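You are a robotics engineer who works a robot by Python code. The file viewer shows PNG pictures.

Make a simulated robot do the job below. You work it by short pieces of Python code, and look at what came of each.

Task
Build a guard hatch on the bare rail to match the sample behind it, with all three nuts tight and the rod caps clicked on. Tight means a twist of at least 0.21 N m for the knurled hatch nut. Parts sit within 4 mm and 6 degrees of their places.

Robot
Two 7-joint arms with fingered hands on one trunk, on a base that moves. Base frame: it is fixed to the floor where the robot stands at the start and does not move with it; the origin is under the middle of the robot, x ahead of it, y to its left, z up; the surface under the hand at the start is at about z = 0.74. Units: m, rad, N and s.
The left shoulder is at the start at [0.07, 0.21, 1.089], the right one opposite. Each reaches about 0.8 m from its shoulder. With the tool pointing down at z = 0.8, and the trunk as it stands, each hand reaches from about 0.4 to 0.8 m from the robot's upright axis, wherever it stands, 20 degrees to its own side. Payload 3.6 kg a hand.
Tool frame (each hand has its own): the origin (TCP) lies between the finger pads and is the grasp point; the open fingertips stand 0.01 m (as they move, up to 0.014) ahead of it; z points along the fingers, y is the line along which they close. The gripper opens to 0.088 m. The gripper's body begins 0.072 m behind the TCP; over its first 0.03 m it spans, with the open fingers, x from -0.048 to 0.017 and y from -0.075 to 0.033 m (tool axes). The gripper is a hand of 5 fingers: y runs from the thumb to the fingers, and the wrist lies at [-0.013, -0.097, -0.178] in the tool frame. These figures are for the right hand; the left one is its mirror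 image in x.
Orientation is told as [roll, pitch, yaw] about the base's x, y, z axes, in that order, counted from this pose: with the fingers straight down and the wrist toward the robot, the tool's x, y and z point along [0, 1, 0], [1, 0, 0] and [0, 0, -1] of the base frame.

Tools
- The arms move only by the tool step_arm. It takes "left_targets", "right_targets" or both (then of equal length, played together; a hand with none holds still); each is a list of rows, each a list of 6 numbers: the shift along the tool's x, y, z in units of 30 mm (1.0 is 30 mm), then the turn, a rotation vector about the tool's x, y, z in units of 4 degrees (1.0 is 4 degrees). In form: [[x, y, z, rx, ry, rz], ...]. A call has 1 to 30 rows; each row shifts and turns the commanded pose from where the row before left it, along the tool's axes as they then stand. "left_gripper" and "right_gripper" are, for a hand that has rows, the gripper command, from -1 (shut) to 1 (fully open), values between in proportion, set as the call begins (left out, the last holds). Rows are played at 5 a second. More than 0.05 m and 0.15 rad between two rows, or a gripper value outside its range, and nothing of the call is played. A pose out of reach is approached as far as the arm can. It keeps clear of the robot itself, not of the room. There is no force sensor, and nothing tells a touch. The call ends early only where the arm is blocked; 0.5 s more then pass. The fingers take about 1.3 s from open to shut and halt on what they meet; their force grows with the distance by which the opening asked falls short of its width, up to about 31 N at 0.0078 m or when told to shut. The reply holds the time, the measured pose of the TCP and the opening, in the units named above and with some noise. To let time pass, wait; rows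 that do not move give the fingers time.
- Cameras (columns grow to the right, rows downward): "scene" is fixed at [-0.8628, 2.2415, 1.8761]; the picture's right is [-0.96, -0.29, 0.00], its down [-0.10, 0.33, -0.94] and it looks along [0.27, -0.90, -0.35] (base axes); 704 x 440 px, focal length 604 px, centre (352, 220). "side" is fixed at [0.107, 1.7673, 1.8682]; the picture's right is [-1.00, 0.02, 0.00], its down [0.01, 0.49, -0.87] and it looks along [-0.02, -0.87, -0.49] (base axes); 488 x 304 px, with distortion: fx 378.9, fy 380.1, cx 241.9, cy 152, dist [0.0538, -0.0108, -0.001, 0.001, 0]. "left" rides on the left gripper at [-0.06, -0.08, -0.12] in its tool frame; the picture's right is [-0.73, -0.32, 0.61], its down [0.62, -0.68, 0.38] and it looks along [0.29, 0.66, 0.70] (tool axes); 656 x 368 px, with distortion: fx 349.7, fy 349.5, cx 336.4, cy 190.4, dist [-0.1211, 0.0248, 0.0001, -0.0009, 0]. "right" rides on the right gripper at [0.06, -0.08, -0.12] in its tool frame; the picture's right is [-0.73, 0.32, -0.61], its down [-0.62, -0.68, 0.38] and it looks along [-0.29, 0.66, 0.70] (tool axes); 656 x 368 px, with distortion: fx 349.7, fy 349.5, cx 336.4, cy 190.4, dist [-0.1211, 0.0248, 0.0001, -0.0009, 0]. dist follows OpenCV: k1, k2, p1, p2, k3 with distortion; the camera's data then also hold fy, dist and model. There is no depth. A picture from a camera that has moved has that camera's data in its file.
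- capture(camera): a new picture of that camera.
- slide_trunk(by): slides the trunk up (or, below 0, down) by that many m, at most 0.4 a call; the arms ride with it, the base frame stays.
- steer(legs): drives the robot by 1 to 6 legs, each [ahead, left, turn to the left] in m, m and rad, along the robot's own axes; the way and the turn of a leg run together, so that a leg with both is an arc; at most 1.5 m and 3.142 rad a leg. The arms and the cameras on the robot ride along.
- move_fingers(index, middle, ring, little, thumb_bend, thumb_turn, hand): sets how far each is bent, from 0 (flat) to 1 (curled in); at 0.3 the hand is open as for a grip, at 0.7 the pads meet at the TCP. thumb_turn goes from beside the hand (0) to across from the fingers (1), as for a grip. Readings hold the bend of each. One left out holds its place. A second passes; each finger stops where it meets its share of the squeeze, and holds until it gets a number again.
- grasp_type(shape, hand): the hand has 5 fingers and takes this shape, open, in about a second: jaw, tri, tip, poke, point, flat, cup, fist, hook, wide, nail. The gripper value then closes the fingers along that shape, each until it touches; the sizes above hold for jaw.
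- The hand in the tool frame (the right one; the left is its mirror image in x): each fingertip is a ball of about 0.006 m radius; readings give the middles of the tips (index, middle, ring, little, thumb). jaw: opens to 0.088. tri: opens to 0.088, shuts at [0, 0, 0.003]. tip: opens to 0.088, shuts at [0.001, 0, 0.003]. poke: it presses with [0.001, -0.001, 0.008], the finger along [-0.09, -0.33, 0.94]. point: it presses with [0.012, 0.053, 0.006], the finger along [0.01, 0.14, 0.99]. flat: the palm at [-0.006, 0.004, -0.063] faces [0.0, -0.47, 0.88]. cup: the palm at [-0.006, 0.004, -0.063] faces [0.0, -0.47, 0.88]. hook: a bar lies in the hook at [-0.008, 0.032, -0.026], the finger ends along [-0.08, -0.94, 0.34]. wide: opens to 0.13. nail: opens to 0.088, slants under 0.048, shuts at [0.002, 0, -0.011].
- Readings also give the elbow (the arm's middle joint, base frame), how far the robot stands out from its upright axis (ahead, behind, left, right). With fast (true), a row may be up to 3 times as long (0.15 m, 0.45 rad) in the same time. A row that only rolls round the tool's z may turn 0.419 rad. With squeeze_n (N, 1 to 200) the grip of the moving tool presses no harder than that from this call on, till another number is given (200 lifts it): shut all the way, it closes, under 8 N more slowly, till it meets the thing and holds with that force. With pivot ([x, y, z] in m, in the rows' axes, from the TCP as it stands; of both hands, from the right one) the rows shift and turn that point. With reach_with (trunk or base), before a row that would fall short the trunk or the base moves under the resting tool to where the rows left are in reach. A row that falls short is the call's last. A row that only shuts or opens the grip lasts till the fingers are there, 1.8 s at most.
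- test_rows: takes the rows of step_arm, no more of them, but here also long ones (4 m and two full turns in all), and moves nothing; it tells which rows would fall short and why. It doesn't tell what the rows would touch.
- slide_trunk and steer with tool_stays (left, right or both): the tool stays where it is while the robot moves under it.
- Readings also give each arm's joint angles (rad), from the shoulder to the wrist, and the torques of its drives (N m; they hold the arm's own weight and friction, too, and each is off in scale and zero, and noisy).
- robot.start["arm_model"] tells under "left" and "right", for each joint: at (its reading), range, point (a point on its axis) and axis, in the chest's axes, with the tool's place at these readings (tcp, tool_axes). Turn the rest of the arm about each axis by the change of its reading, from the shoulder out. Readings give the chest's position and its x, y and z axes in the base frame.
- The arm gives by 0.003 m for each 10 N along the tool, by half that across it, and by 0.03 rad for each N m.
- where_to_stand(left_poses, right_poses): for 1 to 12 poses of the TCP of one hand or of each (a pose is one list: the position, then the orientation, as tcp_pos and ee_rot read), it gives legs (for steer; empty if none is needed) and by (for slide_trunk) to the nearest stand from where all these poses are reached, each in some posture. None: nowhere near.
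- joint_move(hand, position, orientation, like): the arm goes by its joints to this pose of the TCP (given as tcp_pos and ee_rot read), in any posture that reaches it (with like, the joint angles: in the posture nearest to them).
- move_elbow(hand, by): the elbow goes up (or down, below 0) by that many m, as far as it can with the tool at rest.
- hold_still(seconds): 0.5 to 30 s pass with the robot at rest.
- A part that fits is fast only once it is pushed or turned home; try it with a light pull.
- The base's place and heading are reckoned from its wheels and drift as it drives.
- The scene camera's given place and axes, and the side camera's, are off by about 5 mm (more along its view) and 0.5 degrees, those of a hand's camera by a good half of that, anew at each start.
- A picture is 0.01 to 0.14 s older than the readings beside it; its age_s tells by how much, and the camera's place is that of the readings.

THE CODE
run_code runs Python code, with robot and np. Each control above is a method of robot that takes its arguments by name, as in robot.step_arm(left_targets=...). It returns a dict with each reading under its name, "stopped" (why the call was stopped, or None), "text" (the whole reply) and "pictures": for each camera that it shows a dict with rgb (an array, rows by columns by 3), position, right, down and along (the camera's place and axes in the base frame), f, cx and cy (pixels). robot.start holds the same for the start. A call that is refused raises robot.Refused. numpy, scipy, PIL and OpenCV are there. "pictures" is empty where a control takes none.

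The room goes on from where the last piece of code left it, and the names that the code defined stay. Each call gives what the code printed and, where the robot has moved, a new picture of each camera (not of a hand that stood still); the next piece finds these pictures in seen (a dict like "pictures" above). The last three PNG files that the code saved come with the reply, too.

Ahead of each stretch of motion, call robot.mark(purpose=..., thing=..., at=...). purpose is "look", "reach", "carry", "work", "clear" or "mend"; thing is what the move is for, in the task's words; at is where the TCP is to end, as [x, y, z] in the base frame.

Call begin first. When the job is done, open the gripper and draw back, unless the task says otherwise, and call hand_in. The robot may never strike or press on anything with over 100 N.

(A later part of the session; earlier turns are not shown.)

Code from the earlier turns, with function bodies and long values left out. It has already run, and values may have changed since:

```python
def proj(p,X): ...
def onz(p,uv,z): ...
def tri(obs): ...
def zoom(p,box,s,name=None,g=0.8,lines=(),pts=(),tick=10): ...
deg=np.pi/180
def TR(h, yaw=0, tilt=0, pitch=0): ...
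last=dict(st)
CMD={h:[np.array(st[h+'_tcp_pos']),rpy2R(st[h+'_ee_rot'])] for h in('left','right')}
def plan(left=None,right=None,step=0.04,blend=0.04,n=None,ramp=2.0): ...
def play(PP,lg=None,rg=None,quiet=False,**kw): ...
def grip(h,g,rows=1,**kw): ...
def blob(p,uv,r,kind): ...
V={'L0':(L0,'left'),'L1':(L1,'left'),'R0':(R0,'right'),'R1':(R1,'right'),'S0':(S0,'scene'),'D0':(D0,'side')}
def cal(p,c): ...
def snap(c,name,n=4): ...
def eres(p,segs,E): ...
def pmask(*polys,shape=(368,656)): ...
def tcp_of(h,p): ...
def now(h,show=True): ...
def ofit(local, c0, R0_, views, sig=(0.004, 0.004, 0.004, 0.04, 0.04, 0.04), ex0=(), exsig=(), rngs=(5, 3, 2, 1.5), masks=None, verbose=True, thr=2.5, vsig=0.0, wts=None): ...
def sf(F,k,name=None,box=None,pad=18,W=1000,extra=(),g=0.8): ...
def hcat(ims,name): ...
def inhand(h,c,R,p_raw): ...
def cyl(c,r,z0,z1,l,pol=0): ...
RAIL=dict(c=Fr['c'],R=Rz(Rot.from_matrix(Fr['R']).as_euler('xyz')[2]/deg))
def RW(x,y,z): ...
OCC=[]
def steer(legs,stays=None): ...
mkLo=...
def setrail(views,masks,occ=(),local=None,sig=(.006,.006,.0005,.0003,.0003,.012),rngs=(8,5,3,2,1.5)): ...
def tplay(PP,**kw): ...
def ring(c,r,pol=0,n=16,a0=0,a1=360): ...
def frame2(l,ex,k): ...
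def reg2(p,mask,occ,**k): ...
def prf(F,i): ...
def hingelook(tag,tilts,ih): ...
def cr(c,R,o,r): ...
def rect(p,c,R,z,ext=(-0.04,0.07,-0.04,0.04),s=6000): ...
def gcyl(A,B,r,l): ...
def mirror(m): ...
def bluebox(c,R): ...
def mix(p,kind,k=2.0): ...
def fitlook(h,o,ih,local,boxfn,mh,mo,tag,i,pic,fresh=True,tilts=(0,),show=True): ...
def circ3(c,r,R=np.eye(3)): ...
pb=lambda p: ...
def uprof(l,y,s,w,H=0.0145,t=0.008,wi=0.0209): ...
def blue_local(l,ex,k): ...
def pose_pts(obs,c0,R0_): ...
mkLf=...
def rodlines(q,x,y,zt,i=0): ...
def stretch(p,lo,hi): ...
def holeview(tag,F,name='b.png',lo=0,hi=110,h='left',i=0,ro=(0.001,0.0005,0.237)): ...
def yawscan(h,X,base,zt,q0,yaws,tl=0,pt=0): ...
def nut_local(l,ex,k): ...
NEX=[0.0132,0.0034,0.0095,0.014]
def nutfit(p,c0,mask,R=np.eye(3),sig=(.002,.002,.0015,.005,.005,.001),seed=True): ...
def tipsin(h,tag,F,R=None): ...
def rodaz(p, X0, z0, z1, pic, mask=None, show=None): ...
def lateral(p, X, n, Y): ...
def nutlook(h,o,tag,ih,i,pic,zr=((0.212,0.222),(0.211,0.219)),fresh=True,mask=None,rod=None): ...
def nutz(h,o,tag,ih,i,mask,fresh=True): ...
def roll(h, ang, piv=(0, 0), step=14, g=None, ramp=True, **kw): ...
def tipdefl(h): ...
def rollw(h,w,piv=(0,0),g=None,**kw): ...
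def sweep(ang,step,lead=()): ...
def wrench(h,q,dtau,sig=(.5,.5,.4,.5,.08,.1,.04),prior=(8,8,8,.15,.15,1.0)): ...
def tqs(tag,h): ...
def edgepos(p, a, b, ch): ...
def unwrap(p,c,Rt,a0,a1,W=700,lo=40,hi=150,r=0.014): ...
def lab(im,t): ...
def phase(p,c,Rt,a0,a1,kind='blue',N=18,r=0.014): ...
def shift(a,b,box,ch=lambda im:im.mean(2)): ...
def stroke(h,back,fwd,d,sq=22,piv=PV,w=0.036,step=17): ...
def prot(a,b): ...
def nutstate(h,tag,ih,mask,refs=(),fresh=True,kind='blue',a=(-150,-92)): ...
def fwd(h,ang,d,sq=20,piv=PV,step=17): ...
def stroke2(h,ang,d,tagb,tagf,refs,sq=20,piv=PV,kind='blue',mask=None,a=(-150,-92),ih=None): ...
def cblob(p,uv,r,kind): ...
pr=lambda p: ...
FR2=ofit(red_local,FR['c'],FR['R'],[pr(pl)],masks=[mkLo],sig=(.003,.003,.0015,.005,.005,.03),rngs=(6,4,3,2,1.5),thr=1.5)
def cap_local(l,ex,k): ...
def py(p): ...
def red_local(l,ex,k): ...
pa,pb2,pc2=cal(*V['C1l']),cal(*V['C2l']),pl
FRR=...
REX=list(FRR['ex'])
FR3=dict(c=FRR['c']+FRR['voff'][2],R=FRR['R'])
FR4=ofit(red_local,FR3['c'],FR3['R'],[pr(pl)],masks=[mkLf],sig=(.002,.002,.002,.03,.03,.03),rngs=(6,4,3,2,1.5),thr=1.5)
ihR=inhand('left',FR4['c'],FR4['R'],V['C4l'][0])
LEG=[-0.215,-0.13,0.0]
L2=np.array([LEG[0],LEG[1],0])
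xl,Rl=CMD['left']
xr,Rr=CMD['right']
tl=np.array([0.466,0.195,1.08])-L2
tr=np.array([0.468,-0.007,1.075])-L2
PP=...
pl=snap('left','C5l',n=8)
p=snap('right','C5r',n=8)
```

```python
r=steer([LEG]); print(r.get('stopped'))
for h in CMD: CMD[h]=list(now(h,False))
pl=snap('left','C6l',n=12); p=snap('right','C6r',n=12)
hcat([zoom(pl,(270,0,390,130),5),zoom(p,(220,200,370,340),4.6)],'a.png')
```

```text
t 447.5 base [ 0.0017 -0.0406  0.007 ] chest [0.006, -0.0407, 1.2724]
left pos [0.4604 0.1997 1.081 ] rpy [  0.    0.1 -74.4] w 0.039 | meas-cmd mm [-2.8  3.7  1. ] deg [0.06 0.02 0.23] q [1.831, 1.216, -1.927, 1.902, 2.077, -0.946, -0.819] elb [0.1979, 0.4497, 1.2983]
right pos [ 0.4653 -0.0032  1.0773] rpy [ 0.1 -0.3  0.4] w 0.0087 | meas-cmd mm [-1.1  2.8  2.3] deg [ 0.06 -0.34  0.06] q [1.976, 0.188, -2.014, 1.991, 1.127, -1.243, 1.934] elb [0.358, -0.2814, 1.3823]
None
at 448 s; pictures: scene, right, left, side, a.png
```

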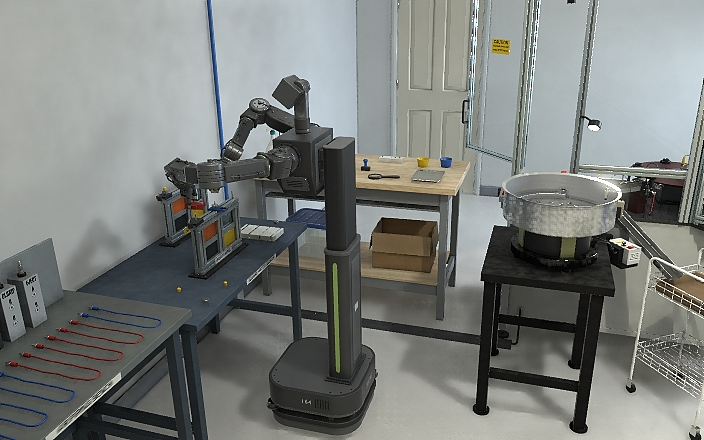

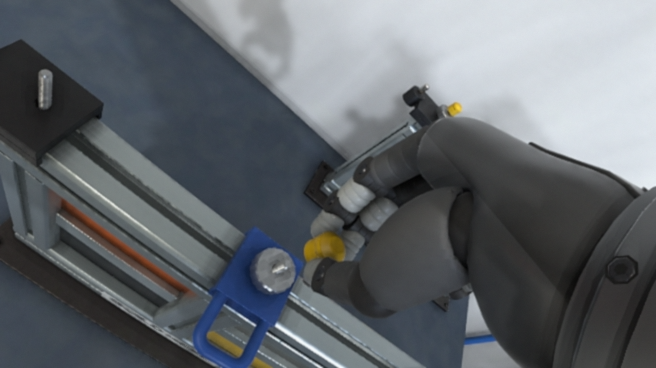

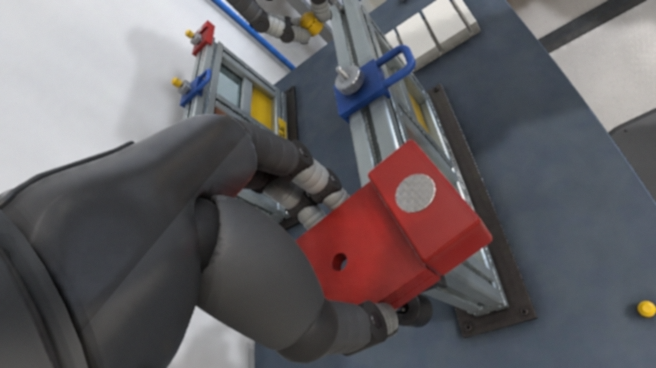

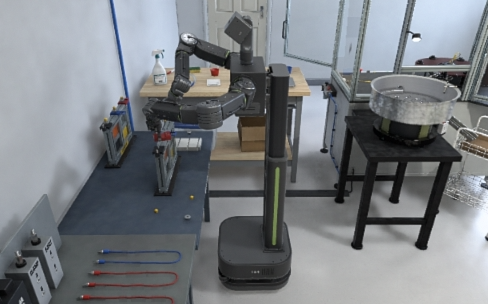

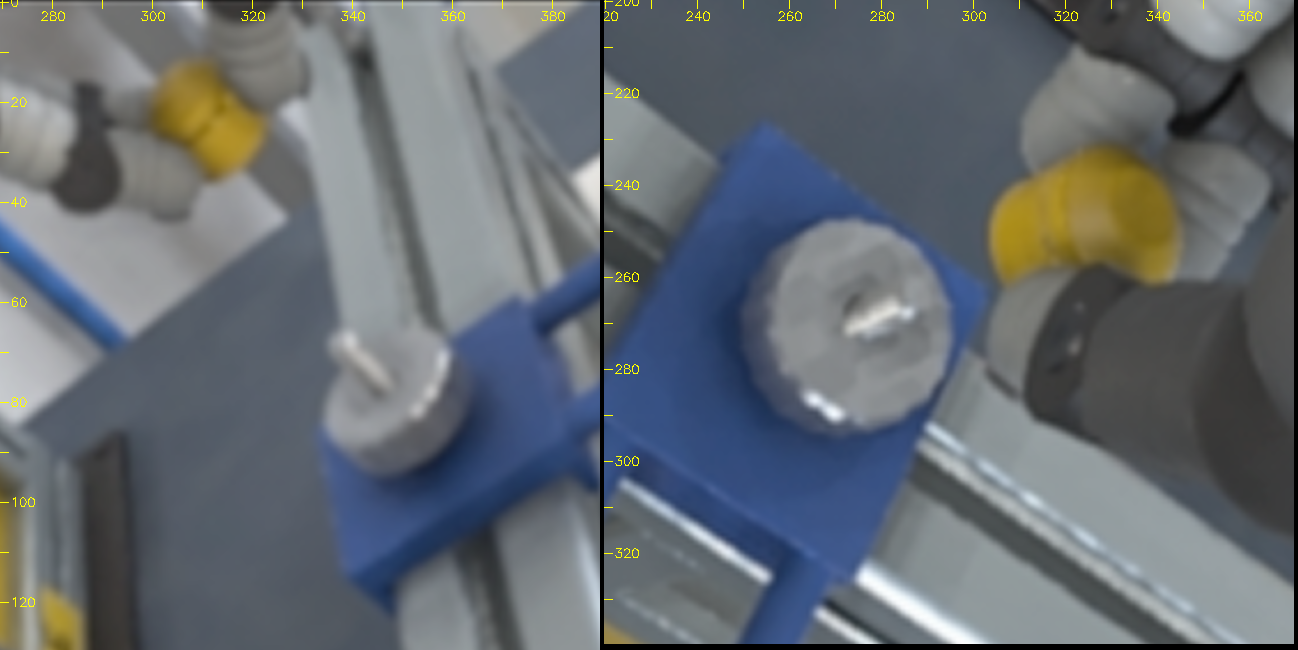

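```python
mkLr=pmask([(0,200),(130,135),(195,108),(250,112),(312,142),(346,182),(366,172),(412,135),(498,238),(440,285),(402,312),(398,352),(350,368),(0,368)])
mkRc=pmask([(656,190),(540,135),(470,112),(420,115),(355,160),(308,212),(300,250),(300,285),(345,305),(380,322),(470,300),(490,368),(656,368)])
old=dict(RAIL)
Fr=setrail([p,pl],[mkRc,mkLr],[],local=frame2,sig=(.006,.006,.0005,.0003,.0003,.012)); print(RAIL['c'],old['c'])
def nut2(l,ex,k):
    r,rh,t,ro=NEX; a=np.arctan2(l[1],l[0])/deg
    return ring([0,0,0],r,n=18)+ring([0,0,-t],ro-0.0003,n=8,a0=a-70,a1=a+70)
def nutref(p,X,mask=None,seeds=((0,0),(2,0),(-2,0),(0,2),(0,-2)),pic=lambda p:p):
    d=np.linalg.norm(X-p['position'])/349.7
    out=[]
    for a,b in seeds:
        F=ofit(nut2,X+d*(a*np.array(p['right'])+b*np.array(p['down'])),np.eye(3),[pic(p)],masks=[mask],sig=(.0012,.0012,.0012,.003,.003,.001),rngs=(3,2,1.5),thr=1.5,verbose=False); E=F['Es'][0]
        out.append(((E[:,6]*(abs(eres(p,F['segs'][0],E))<0.6)).sum(),F))
    sc,F=max(out,key=lambda o:o[0]); v=F['c']-p['position']; v/=np.linalg.norm(v); e=F['c']-X; e=e-v*(e@v)
    q=dict(p); q['position']=p['position']-e; print('  nut ref: score',round(sc),'camera shift mm',np.round(-e*1e3,1)); return q,F
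NT=RW(0.001,0.001,0.2225)
q1,Fa=nutref(p,NT,mkRc); q2,Fb_=nutref(pl,NT,mkLr)
u1=blob(q1,(324,247),26,'yellow'); u2=blob(q2,(311,23),17,'yellow'); Xc,e=tri([(q1,u1+[0,3]),(q2,u2)]); print(Xc,e,np.round((Xc-NT)*1e3,1))
CEX=[0.0072,0.0125]
def cap2(l,ex,k):
    r,h=ex if len(ex) else CEX
    a=np.arctan2(l[1],l[0])/deg
    return cyl(np.array([0,0]),r,0.001,h-0.001,l)+ring([0,0,h],r,n=8,a0=a+100,a1=a+260)+ring([0,0,0],r,n=8,a0=a-80,a1=a+80)
mth=pmask([(298,262),(312,254),(335,254),(345,260),(370,256),(370,320),(298,320)])
FC=ofit(cap2,Xc-[0,0,0.007],np.eye(3),[py(q1),py(q2)],masks=[mth,None],sig=(.002,.002,.002,.1,.1,.001),rngs=(4,3,2,1.5),thr=1.5); print(np.round((FC['c']-NT)*1e3,2),np.round(FC['R'][:2,2]/deg,1))
hcat([sf(Fa,0,W=400,g=1.0,pad=8),sf(Fb_,0,W=400,g=1.0,pad=8),sf(FC,0,W=450,g=1.0,pad=8),sf(FC,1,W=400,g=1.0,pad=8)],'a.png')
```

```text
c [ 0.476  -0.0069  0.7887] rot deg [ 0.01  0.   -0.18] ex [] | sd mm [0.86 0.87 0.44] deg [0.02 0.02 0.03] [] [(778, 0.25), (360, 0.47)] ('voff', array([-0.6,  0.9,  2.1,  0.6, -0.8, -0.7]))
[ 0.476  -0.0069  0.7885] [ 0.4743 -0.0086  0.7885]
  nut ref: score 49 camera shift mm [-1.1 -0.1 -0.5]
  nut ref: score 25 camera shift mm [-0.5  0.6 -1. ]
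[ 0.4656 -0.0002  1.0752] [array([-0.5,  0.6]), array([-0.5,  0. ])] [-11.4   5.7  64.2]
c [0.4656 0.     1.0689] rot deg [ 0.43 -0.7  -0.  ] ex [] | sd mm [0.65 0.4  0.55] deg [2.92 3.99 0.06] [] [(29, 0.19), (17, 0.65)] 
[-11.43   5.96  57.93] [-0.7 -0.4]
at 448 s; pictures: a.png
```

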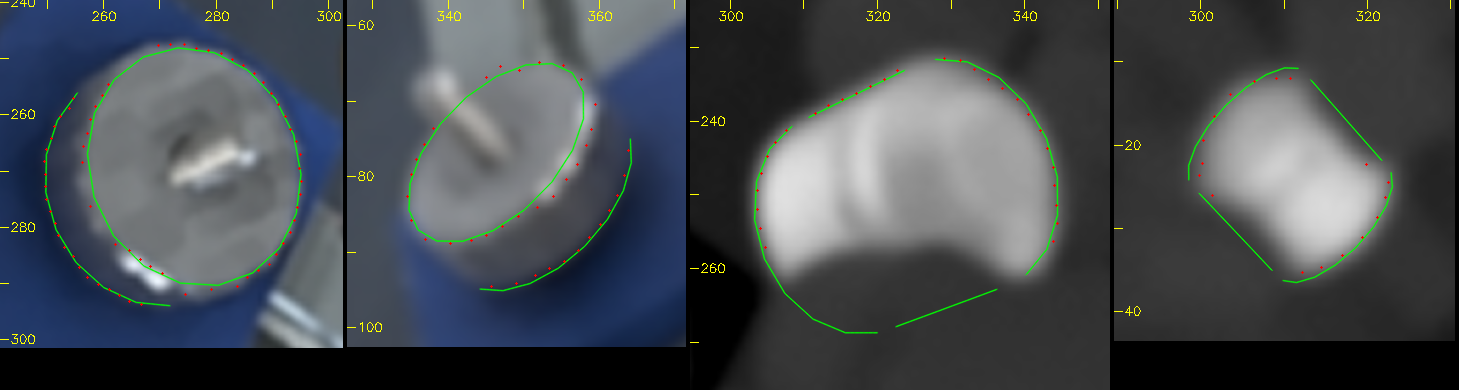

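```python
import inspect
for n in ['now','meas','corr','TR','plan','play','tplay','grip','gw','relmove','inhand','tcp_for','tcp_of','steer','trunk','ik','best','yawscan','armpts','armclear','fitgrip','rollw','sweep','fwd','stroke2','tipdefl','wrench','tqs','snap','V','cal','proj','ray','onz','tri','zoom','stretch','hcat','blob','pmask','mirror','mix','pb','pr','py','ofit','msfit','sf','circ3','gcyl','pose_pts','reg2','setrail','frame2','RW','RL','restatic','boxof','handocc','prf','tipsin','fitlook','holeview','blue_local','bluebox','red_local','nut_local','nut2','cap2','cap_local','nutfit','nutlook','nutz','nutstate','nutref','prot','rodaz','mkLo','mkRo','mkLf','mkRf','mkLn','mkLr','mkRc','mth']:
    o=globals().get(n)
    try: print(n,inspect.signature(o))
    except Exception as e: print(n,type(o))
print(CMD)
print(now('right',False), now('left',False))
```

```text
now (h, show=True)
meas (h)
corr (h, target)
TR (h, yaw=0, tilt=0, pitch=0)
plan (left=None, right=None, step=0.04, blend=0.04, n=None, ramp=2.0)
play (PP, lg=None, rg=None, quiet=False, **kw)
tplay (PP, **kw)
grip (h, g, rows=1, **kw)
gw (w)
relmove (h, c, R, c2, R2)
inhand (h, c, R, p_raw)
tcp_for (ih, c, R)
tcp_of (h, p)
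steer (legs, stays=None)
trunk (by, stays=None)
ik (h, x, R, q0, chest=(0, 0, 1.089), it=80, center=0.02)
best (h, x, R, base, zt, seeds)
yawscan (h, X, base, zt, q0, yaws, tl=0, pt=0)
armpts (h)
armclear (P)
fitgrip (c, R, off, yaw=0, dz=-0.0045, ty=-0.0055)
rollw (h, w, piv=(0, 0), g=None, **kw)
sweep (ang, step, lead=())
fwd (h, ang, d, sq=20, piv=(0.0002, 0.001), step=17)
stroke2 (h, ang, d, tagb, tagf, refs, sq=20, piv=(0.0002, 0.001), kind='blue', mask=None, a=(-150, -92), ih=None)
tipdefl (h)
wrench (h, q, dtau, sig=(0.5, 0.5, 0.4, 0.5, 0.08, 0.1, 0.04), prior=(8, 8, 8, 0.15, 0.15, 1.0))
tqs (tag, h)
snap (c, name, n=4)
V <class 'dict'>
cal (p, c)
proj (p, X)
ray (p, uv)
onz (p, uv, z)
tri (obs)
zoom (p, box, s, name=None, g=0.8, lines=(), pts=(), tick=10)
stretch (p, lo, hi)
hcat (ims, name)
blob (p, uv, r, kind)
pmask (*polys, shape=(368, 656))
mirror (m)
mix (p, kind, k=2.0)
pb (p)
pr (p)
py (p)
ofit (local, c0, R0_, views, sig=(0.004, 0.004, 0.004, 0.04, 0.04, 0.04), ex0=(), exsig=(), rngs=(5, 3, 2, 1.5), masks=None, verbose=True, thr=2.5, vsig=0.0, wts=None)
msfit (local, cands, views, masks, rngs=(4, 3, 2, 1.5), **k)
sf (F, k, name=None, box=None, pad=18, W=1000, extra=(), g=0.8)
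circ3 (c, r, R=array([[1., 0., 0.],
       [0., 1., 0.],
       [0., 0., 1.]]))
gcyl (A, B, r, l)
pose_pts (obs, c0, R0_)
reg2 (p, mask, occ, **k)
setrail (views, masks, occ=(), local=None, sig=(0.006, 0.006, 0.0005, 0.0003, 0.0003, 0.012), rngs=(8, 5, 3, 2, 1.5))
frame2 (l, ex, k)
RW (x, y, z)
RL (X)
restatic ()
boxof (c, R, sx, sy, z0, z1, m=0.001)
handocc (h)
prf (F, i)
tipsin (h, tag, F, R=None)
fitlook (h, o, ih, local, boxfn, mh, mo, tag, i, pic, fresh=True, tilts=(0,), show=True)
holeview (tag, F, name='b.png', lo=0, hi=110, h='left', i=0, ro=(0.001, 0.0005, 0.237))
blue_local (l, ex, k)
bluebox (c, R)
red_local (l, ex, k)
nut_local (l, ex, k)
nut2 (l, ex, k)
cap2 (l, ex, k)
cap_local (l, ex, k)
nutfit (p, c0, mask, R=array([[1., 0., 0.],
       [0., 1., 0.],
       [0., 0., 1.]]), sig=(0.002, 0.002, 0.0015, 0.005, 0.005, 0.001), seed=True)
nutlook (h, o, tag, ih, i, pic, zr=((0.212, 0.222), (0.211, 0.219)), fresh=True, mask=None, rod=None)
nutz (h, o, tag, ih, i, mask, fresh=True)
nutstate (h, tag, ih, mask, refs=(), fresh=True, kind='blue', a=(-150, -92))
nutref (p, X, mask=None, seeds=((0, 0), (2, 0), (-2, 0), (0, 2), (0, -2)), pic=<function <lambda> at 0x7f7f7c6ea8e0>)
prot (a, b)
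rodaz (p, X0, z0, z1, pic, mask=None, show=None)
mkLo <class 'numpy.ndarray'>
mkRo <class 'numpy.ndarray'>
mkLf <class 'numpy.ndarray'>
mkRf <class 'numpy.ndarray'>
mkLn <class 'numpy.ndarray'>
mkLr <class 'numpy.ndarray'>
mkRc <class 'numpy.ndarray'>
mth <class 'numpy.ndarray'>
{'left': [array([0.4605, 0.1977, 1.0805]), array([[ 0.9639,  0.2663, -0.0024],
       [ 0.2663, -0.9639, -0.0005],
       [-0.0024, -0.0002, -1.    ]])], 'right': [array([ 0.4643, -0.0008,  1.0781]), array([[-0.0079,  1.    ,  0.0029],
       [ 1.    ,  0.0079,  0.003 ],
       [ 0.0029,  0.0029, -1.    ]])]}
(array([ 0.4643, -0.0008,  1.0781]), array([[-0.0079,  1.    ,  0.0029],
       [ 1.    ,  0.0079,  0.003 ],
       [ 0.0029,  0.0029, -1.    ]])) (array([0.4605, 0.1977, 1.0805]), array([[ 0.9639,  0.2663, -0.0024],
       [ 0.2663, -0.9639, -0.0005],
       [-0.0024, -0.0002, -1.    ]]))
at 448 s; pictures: none, as the robot has not moved
```

```python
print(FC['c'],NT,FC['ex'])
x,R=CMD['right']
d=NT+[0,0,0.020]-FC['c']
print(d)
robot.mark(purpose='carry',thing='rod cap for the middle rod',at=[float(v) for v in x+d+[0,0,-0.012]])
play(plan(right=[(x+d*[1,1,0.55],R),(x+d,R)],step=0.015,blend=0.015))
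now('right')
pr_=snap('right','C7r',n=10); pl_=snap('left','C7l',n=10)
ims=[]
for p,r in((pr_,55),(pl_,35)):
    u=proj(p,NT+[0,0,0.015])[0]; ims.append(zoom(p,(u[0]-r,u[1]-r,u[0]+r,u[1]+r),300/r))
hcat(ims,'a.png')
```

```text
[0.4656 0.     1.0689] [ 0.477  -0.0059  1.011 ] []
[ 0.0114 -0.006  -0.0379]
t 449.0 chest [0.0055, -0.0409, 1.2733]
right pos [ 0.4781 -0.0068  1.039 ] rpy [ 0.1 -0.1  0.3] w 0.0069 | meas-cmd mm [ 2.4 -0.1 -1.2] deg [-0.06  0.11 -0.11] q [1.89, 0.183, -2.07, 1.95, 1.028, -1.211, 1.955] elb [0.3684, -0.2813, 1.3556]
right cam-implied [ 0.4787 -0.0068  1.0389] -cmd mm [ 3.  -0.1 -1.3] deg [-0.06 -0.   -0.07]
at 449 s; pictures: scene, right, side, a.png
```

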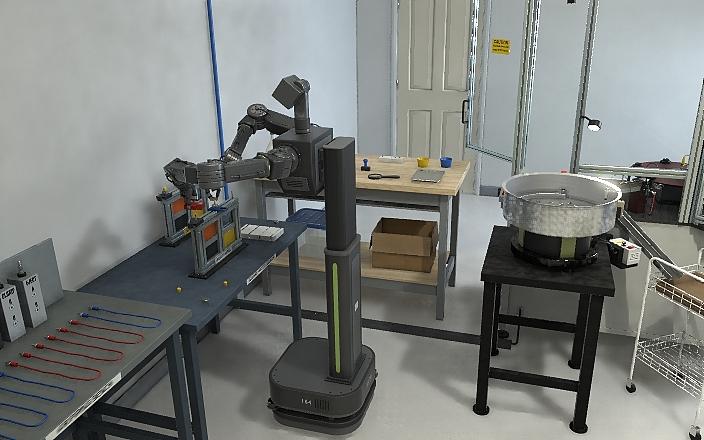

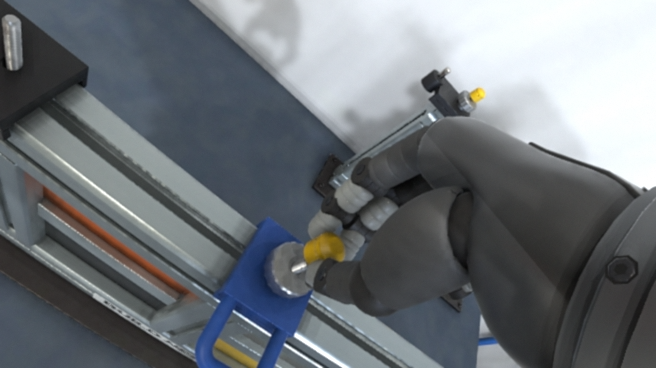

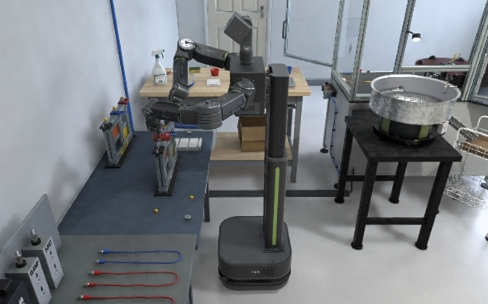

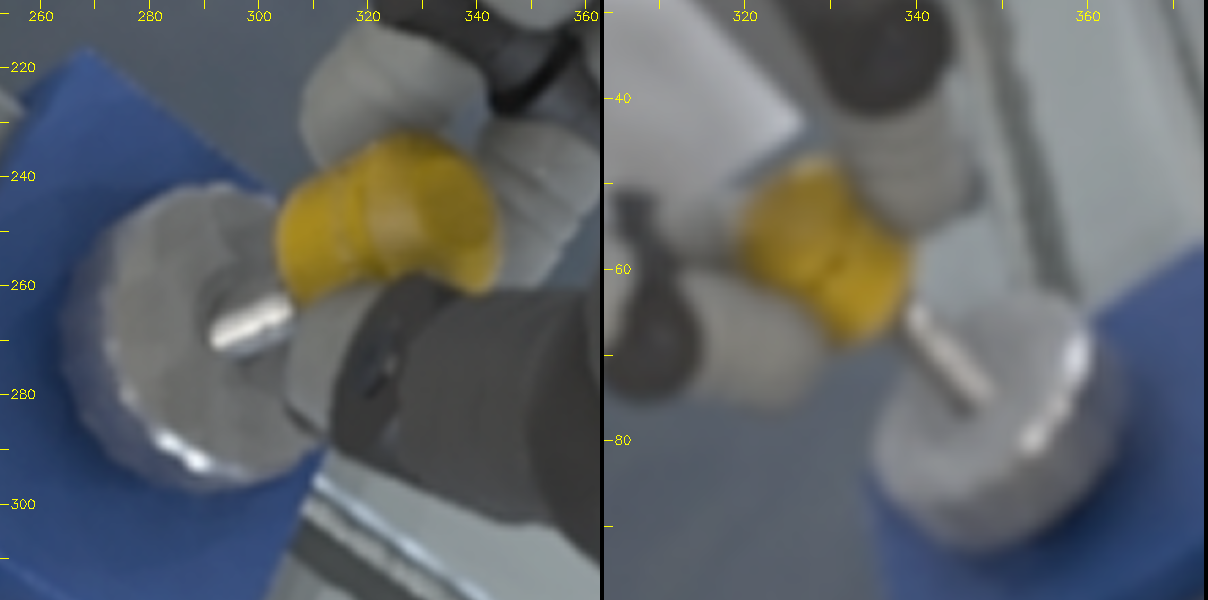

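```python
OCC[:]=[]
q1,F1=nutref(pr_,NT,mkRc); q2,F2=nutref(pl_,NT,None)
c0=FC['c']+(now('right',False)[0]-tcp_of('right',V['C6r'][0])[0])
FC2=ofit(cap2,c0,np.eye(3),[py(q1),py(q2)],masks=[mth,None],sig=(.002,.002,.002,.05,.05,.001),rngs=(3,2,1.5),thr=1.5)
print('pred',np.round((c0-NT)*1e3,1),'fit',np.round((FC2['c']-NT)*1e3,1))
ims=[]
for p,r in((q1,55),(q2,35)):
    u=proj(p,NT+[0,0,0.015])[0]; ims.append(zoom(p,(u[0]-r,u[1]-r,u[0]+r,u[1]+r),300/r,lines=[circ3(NT,0.0132),circ3(NT,0.003),circ3(NT+[0,0,0.0135],0.003),(circ3(FC2['c'],0.0072,FC2['R']),(255,0,0)),(circ3(FC2['c']+FC2['R']@[0,0,0.0125],0.0072,FC2['R']),(255,0,0))]))
hcat(ims,'a.png'); hcat([sf(FC2,0,W=500),sf(FC2,1,W=500)],'b.png')
```

```text
nut ref: score 22 camera shift mm [-1.8 -0.1 -1. ]
  nut ref: score 20 camera shift mm [-1.6  0.1 -0.9]
c [ 0.4793 -0.0064  1.0285] rot deg [-0.32 -0.11  0.  ] ex [] | sd mm [0.51 0.35 0.52] deg [2.21 2.52 0.06] [] [(29, 0.29), (18, 0.18)] 
pred [ 3.  -0.1 18.7] fit [ 2.3 -0.5 17.6]
at 449 s; pictures: a.png, b.png
```

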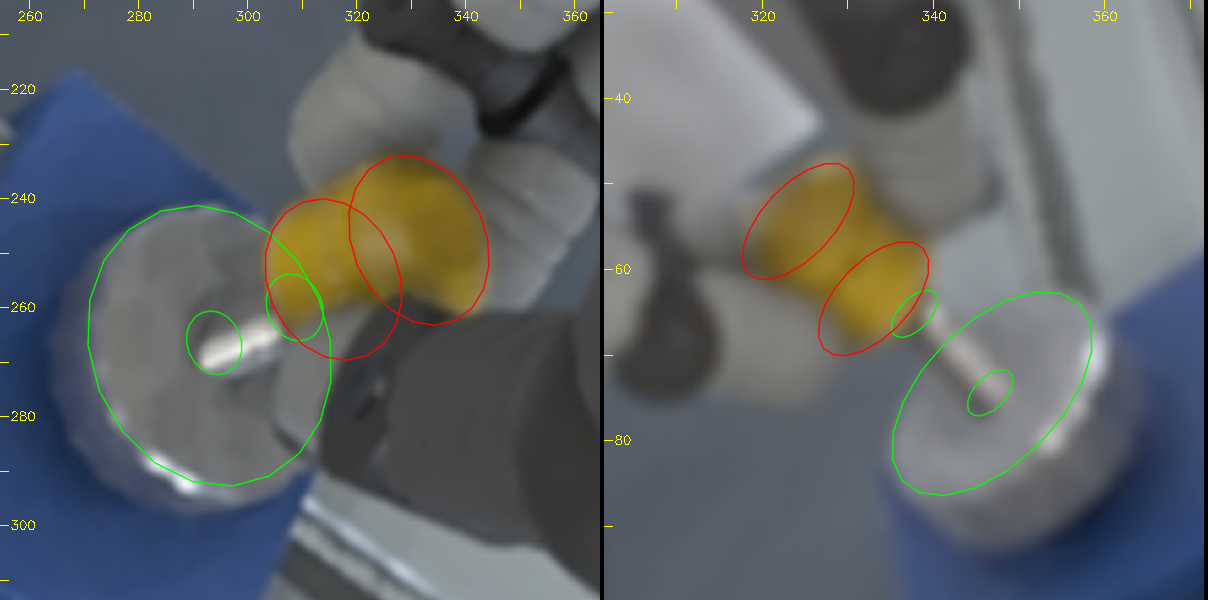

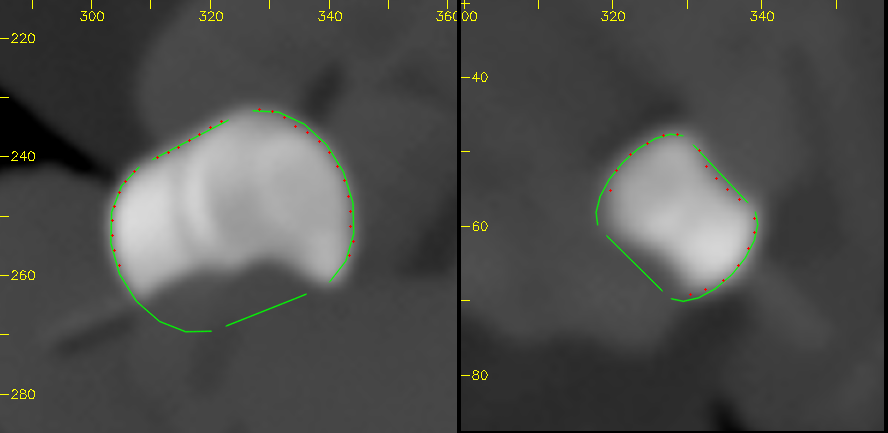

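```python
def caplook(h,o,tag,NT,cprev,xprev,mh,mcap,mo=None,fresh=True):
    if fresh: now(h); snap(h,tag+h[0],n=10); snap(o,tag+o[0],n=10)
    p=cal(*V[tag+h[0]]); q=cal(*V[tag+o[0]]); OCC[:]=[]
    q1,F1=nutref(p,NT,mh); q2,F2=nutref(q,NT,mo); x=tcp_of(h,V[tag+h[0]][0])[0]
    c0=cprev+x-xprev
    F=ofit(cap2,c0,np.eye(3),[py(q1),py(q2)],masks=[mcap,mo],sig=(.002,.002,.002,.05,.05,.001),rngs=(3,2,1.5),thr=1.5)
    print('pred',np.round((c0-NT)*1e3,1),'fit',np.round((F['c']-NT)*1e3,1),'tq',last[h+'_joint torques']); F['x']=x
    ims=[]
    for pp,r in((q1,55),(q2,35)):
        u=proj(pp,NT+[0,0,0.012])[0]; ims.append(zoom(pp,(u[0]-r,u[1]-r,u[0]+r,u[1]+r),300/r,lines=[circ3(NT,0.0132),circ3(NT,0.003),(circ3(F['c'],0.0072,F['R']),(255,0,0)),(circ3(F['c']+F['R']@[0,0,0.0125],0.0072,F['R']),(255,0,0))]))
    hcat(ims,'a.png'); return F
FC2['x']=tcp_of('right',V['C7r'][0])[0]
print(last['right_joint torques'],last['right_fingertips'])
x,R=CMD['right']; d=np.array([-0.0025,0.0005,-0.0015])
play({'right':[(x+d*0.6,R),(x+d,R)]})
FC3=caplook('right','left','C8',NT,FC2['c'],FC2['x'],mkRc,mth)
```

```text
[8.54, 1.24, 6.35, -0.84, -0.49, -0.17, 0.1] [[0.0084, 0.0107, 0.0039], [-0.0064, 0.0078, 0.0032], [-0.0215, -0.0044, -0.0544], [-0.0308, -0.0047, -0.0588], [-0.0004, -0.0101, 0.0023]]
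t 449.8 chest [0.0054, -0.0409, 1.2733]
right pos [ 0.4747 -0.0051  1.0369] rpy [ 0.1 -0.1  0.3] w 0.0073 | meas-cmd mm [ 1.5  1.1 -1.8] deg [-0.06  0.11 -0.11] q [1.885, 0.18, -2.072, 1.955, 1.019, -1.216, 1.965] elb [0.368, -0.2786, 1.3543]
right cam-implied [ 0.4752 -0.005   1.0369] -cmd mm [ 2.   1.2 -1.8] deg [-0.1  -0.    0.02]
  nut ref: score 28 camera shift mm [-1.9 -0.9 -0.8]
  nut ref: score 20 camera shift mm [-1.6  0.1 -0.9]
c [ 0.4764 -0.0058  1.0263] rot deg [0.3  0.41 0.  ] ex [] | sd mm [0.55 0.36 0.56] deg [2.22 2.58 0.06] [] [(30, 0.22), (19, 0.41)] 
pred [-1.3  1.3 15.6] fit [-0.6  0.1 15.3] tq [8.49, 0.43, 6.39, -0.85, -0.46, -0.15, 0.11]
at 450 s; pictures: scene, side, a.png
```

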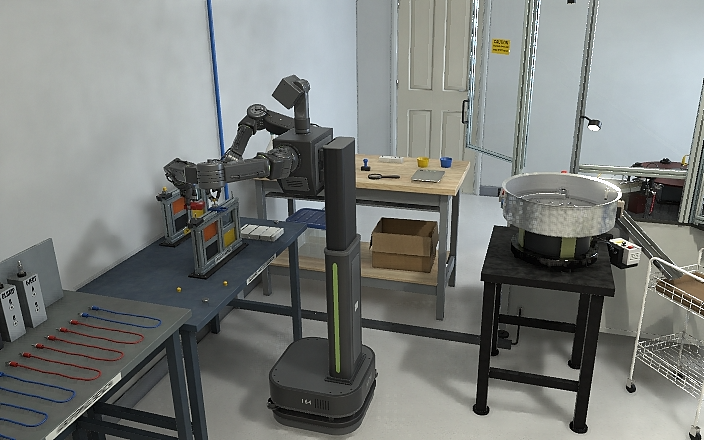

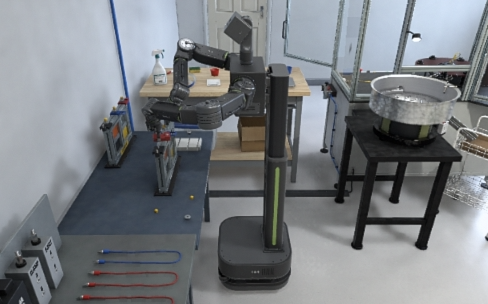

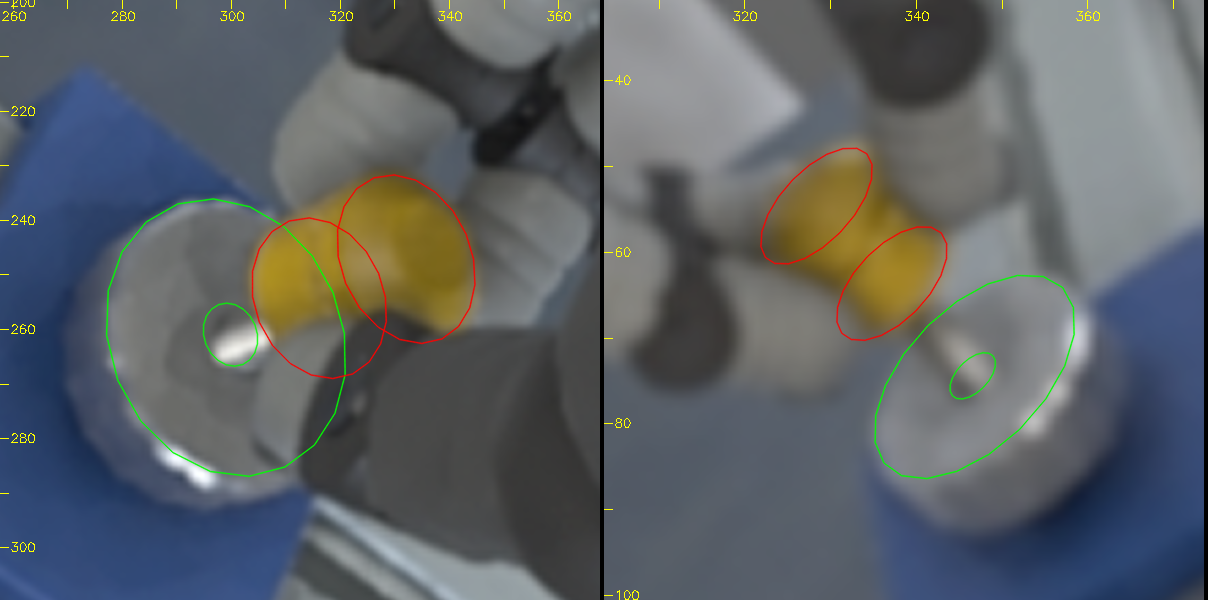

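```python
x,R=CMD['right']; d=np.array([0.0002,-0.0001,-0.005])
play({'right':[(x+d*f,R) for f in(0.35,0.7,1)]})
FC4=caplook('right','left','C9',NT,FC3['c'],FC3['x'],mkRc,mth); print(last['right_fingertips'])
```

```text
t 450.6 chest [0.0054, -0.041, 1.2734]
right pos [ 0.4757 -0.0076  1.0312] rpy [ 0.1 -0.1  0.3] w 0.007 | meas-cmd mm [ 2.3 -1.3 -2.5] deg [-0.06  0.11 -0.11] q [1.876, 0.182, -2.077, 1.953, 1.007, -1.213, 1.969] elb [0.3715, -0.2805, 1.3523]
right cam-implied [ 0.4763 -0.0083  1.0324] -cmd mm [ 2.8 -2.  -1.3] deg [-0.01 -0.06 -0.05]
  nut ref: score 28 camera shift mm [-1.6  0.6 -1.2]
  nut ref: score 19 camera shift mm [-1.6  0.1 -0.9]
c [ 0.4777 -0.0076  1.0216] rot deg [0.02 0.14 0.  ] ex [] | sd mm [0.55 0.37 0.57] deg [2.18 2.54 0.06] [] [(30, 0.2), (19, 0.38)] 
pred [ 0.4 -3.2 10.8] fit [ 0.7 -1.7 10.6] tq [8.34, 0.25, 6.34, -1.03, -0.33, -0.05, 0.04]
[[0.0084, 0.0107, 0.0039], [-0.0079, 0.0076, 0.003], [-0.0215, -0.0044, -0.0544], [-0.0308, -0.0047, -0.0588], [0.0001, -0.0083, 0.0017]]
at 451 s; pictures: scene, right, side, a.png
```

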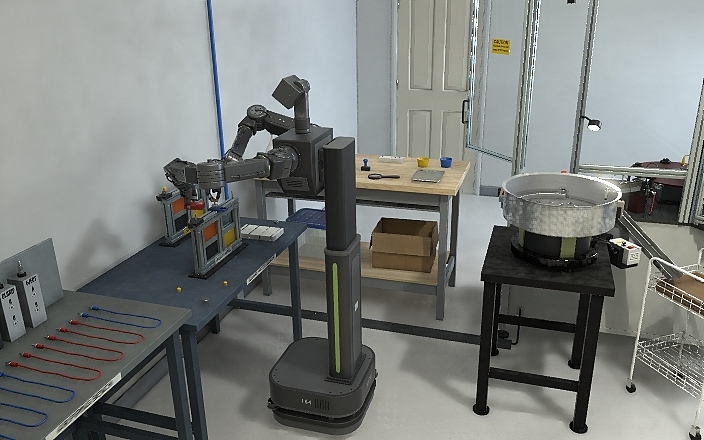

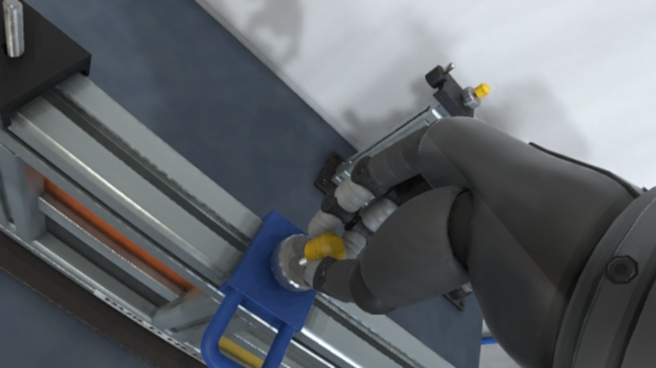

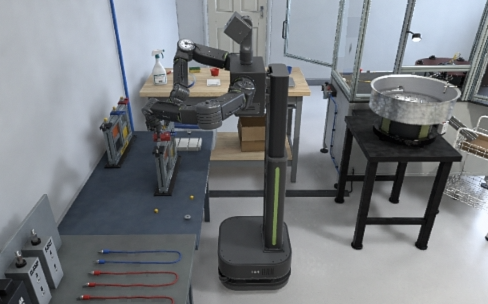

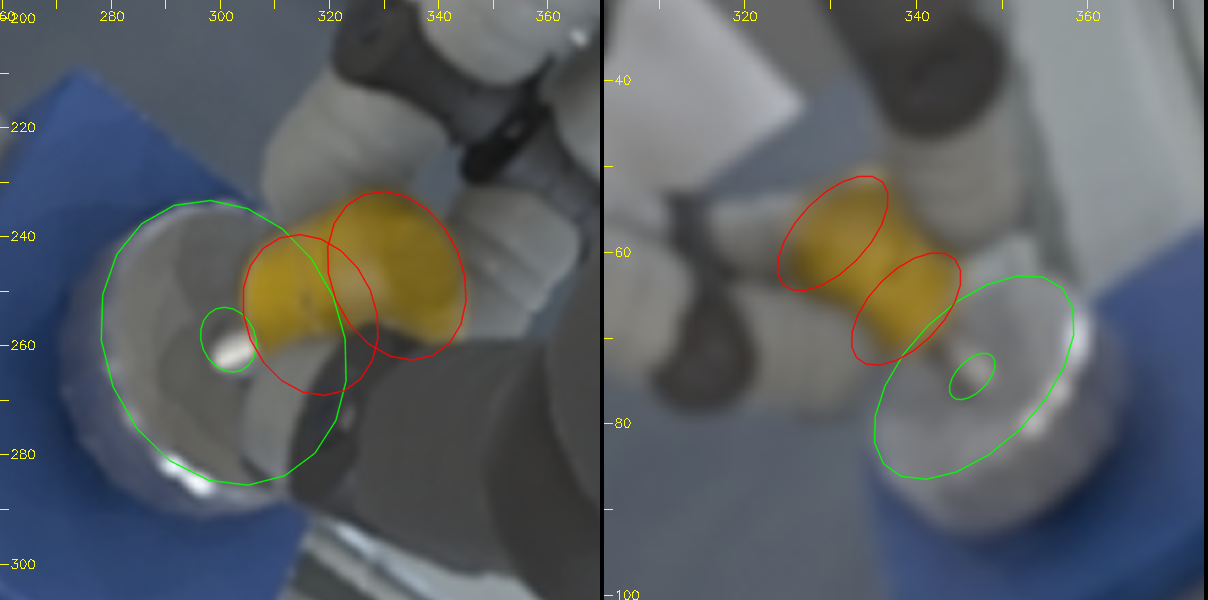

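```python
robot.mark(purpose='work',thing='rod cap on the middle rod',at=[0.476,-0.006,1.024])
x,R=CMD['right']; d=np.array([-0.0003,0.0012,-0.004])
play({'right':[(x+d*[f**0.5,f**0.5,f],R) for f in(0.35,0.7,1)]})
FC5=caplook('right','left','C10',NT,FC4['c'],FC4['x'],mkRc,mth); print(last['right_fingertips'])
```

```text
t 451.7 chest [0.0064, -0.0407, 1.2738]
right pos [ 0.4765 -0.0072  1.0282] rpy [ 0.1 -0.2  0.3] w 0.0064 | meas-cmd mm [ 3.4 -2.1 -1.5] deg [-0.05 -0.01 -0.11] q [1.866, 0.175, -2.082, 1.946, 0.998, -1.213, 1.972] elb [0.3717, -0.2793, 1.3459]
right cam-implied [ 0.4756 -0.0078  1.0276] -cmd mm [ 2.5 -2.7 -2.1] deg [-0.19  0.07 -0.02]
  nut ref: score 23 camera shift mm [-0.4  0.6 -0.5]
  nut ref: score 19 camera shift mm [-1.4  0.2 -1.1]
c [ 0.4787 -0.0075  1.017 ] rot deg [-0.5   0.56 -0.  ] ex [] | sd mm [0.56 0.38 0.6 ] deg [2.21 2.55 0.06] [] [(30, 0.14), (18, 0.34)] 
pred [ 0.1 -1.1  5.8] fit [ 1.7 -1.6  6. ] tq [8.33, 0.0, 7.24, -0.58, -0.39, 0.36, 0.1]
[[0.0072, 0.0087, 0.0029], [-0.0079, 0.0076, 0.003], [-0.0215, -0.0044, -0.0544], [-0.0308, -0.0047, -0.0588], [0.0001, -0.0088, 0.0036]]
at 452 s; pictures: scene, right, side, a.png
```

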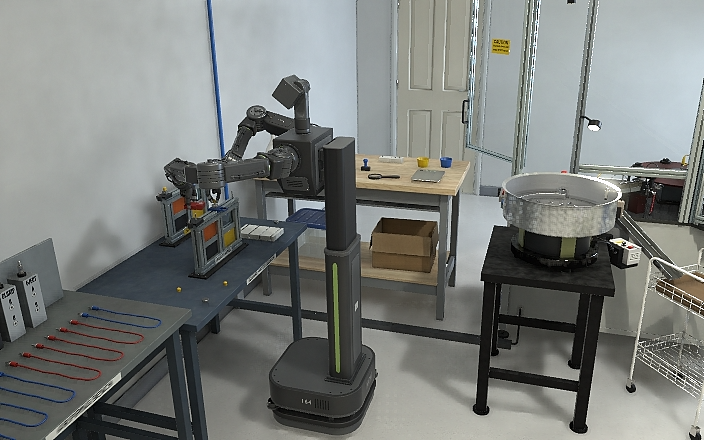

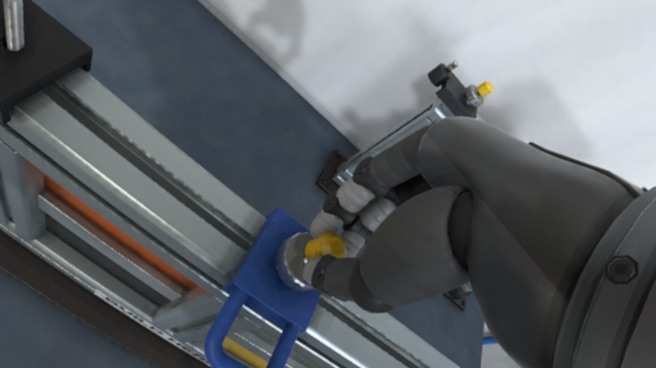

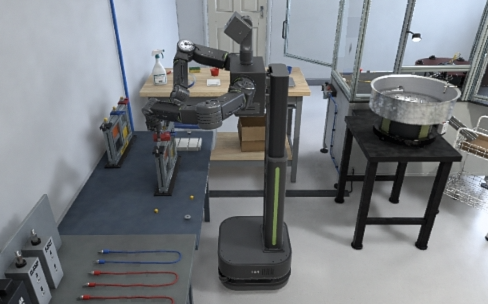

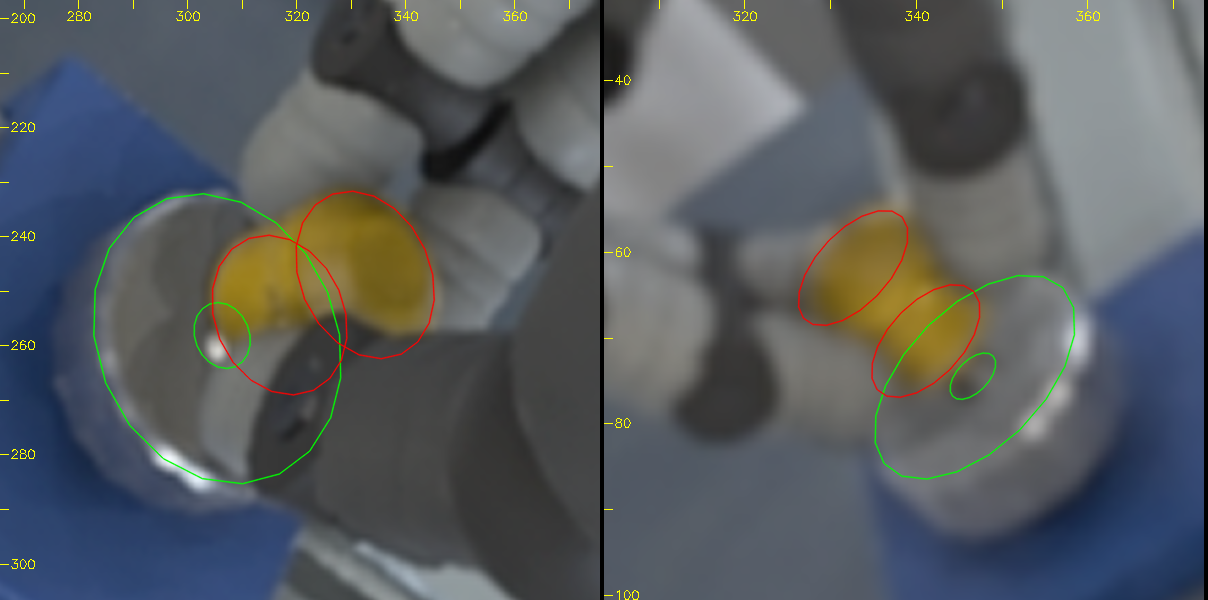

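```python
x,R=CMD['right']; d=np.array([-0.001,0.001,-0.0035])
play({'right':[(x+d*[f**0.5,f**0.5,f],R) for f in(0.35,0.7,1)]})
FC6=caplook('right','left','C11',NT,FC5['c'],FC5['x'],mkRc,mth); print(last['right_fingertips'])
```

```text
t 452.6 chest [0.0068, -0.0408, 1.274]
right pos [ 0.4759 -0.0065  1.0244] rpy [ 0.  -0.2  0.3] w 0.0061 | meas-cmd mm [ 3.8 -2.4 -1.8] deg [-0.17 -0.01 -0.16] q [1.869, 0.164, -2.094, 1.944, 0.997, -1.206, 1.988] elb [0.3712, -0.2738, 1.35]
right cam-implied [ 0.476  -0.0065  1.0251] -cmd mm [ 3.9 -2.4 -1.1] deg [-0.11 -0.03 -0.14]
  nut ref: score 22 camera shift mm [-1.2 -0.4 -0.6]
  nut ref: score 19 camera shift mm [-1.2  0.5 -1.2]
c [ 0.4786 -0.0076  1.0148] rot deg [-0.14 -0.    0.  ] ex [] | sd mm [0.59 0.4  0.66] deg [2.21 2.57 0.06] [] [(29, 0.13), (16, 0.6)] 
pred [ 2.  -0.3  3.5] fit [ 1.6 -1.7  3.8] tq [7.46, -1.21, 7.15, 0.03, -0.15, 0.55, 0.17]
[[0.0072, 0.0087, 0.0029], [-0.0079, 0.0076, 0.003], [-0.0215, -0.0044, -0.0544], [-0.0308, -0.0047, -0.0588], [0.0007, -0.0089, 0.0021]]
at 453 s; pictures: scene, side, a.png
```

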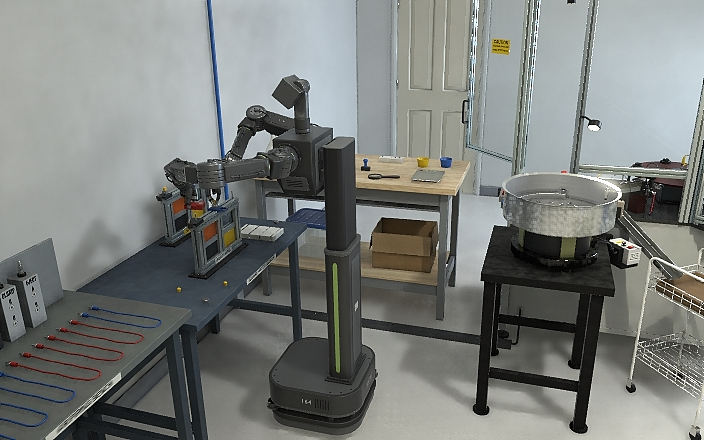

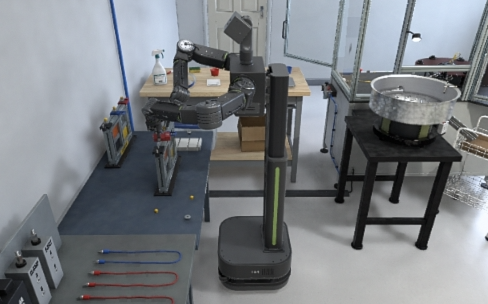

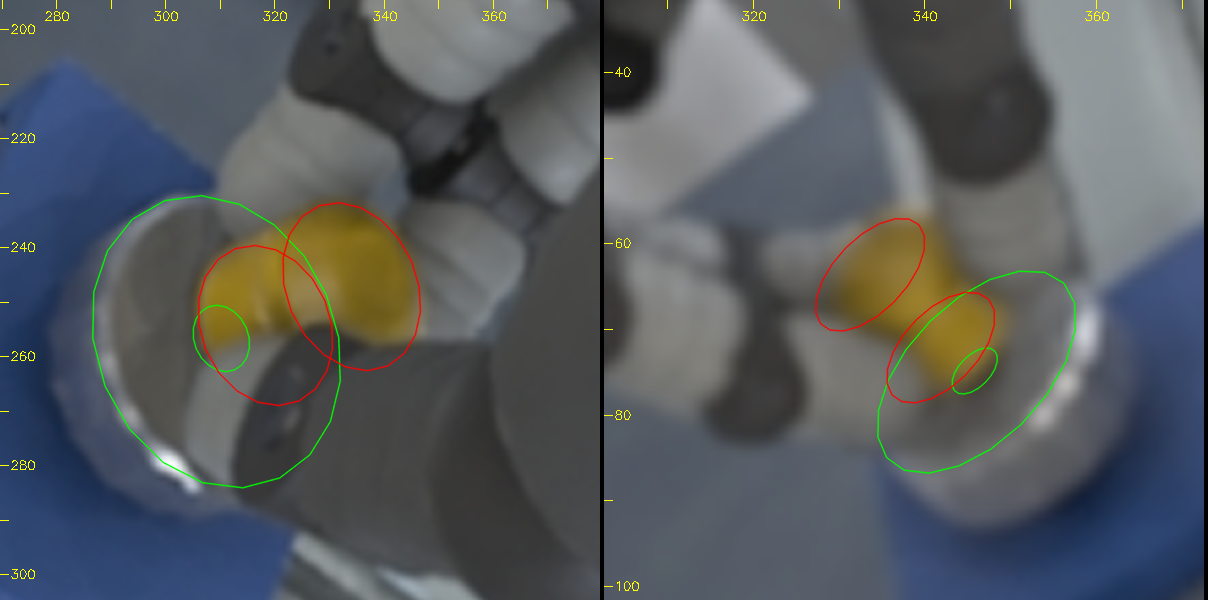

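```python
x,R=CMD['right']; d=np.array([0.0012,-0.0012,-0.003])
play({'right':[(x+d*[f**0.5,f**0.5,f],R) for f in(0.35,0.7,1)]})
FC7=caplook('right','left','C12',NT,FC6['c'],FC6['x'],mkRc,mth); print(last['right_fingertips'])
wrench('right',last['right_joint angles'],tqs('C12r','right')-tqs('C9r','right'))
```

```text
t 453.3 chest [0.0054, -0.0401, 1.2733]
right pos [ 0.4751 -0.0067  1.0237] rpy [ 0.1 -0.3  0.3] w 0.0063 | meas-cmd mm [ 1.8 -1.4  0.5] deg [-0.05 -0.12 -0.16] q [1.866, 0.166, -2.096, 1.943, 0.993, -1.204, 1.986] elb [0.373, -0.2742, 1.3504]
right cam-implied [ 0.4745 -0.0075  1.0245] -cmd mm [ 1.2 -2.2  1.4] deg [-0.14 -0.21 -0.2 ]
  nut ref: score 21 camera shift mm [-0.4  0.8 -0.6]
  nut ref: score 21 camera shift mm [ 0.8  1.1 -1.2]
c [ 0.4782 -0.0078  1.0143] rot deg [0.1  0.58 0.  ] ex [] | sd mm [0.62 0.4  0.65] deg [2.2  2.56 0.06] [] [(29, 0.13), (17, 0.44)] 
pred [ 0.1 -2.7  3.3] fit [ 1.2 -1.8  3.4] tq [6.67, -0.42, 5.32, -0.23, 0.03, 0.52, 0.03]
[[0.0072, 0.0087, 0.0029], [-0.0084, 0.0071, 0.0036], [-0.0215, -0.0044, -0.0544], [-0.0308, -0.0047, -0.0588], [0.0007, -0.0089, 0.0021]]
hand exerts F [-0.4  1.4 -4.6] M [0.06 0.04 0.07] sd [0.98 0.86 1.16 0.14 0.13 0.09]
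at 453 s; pictures: scene, side, a.png
```

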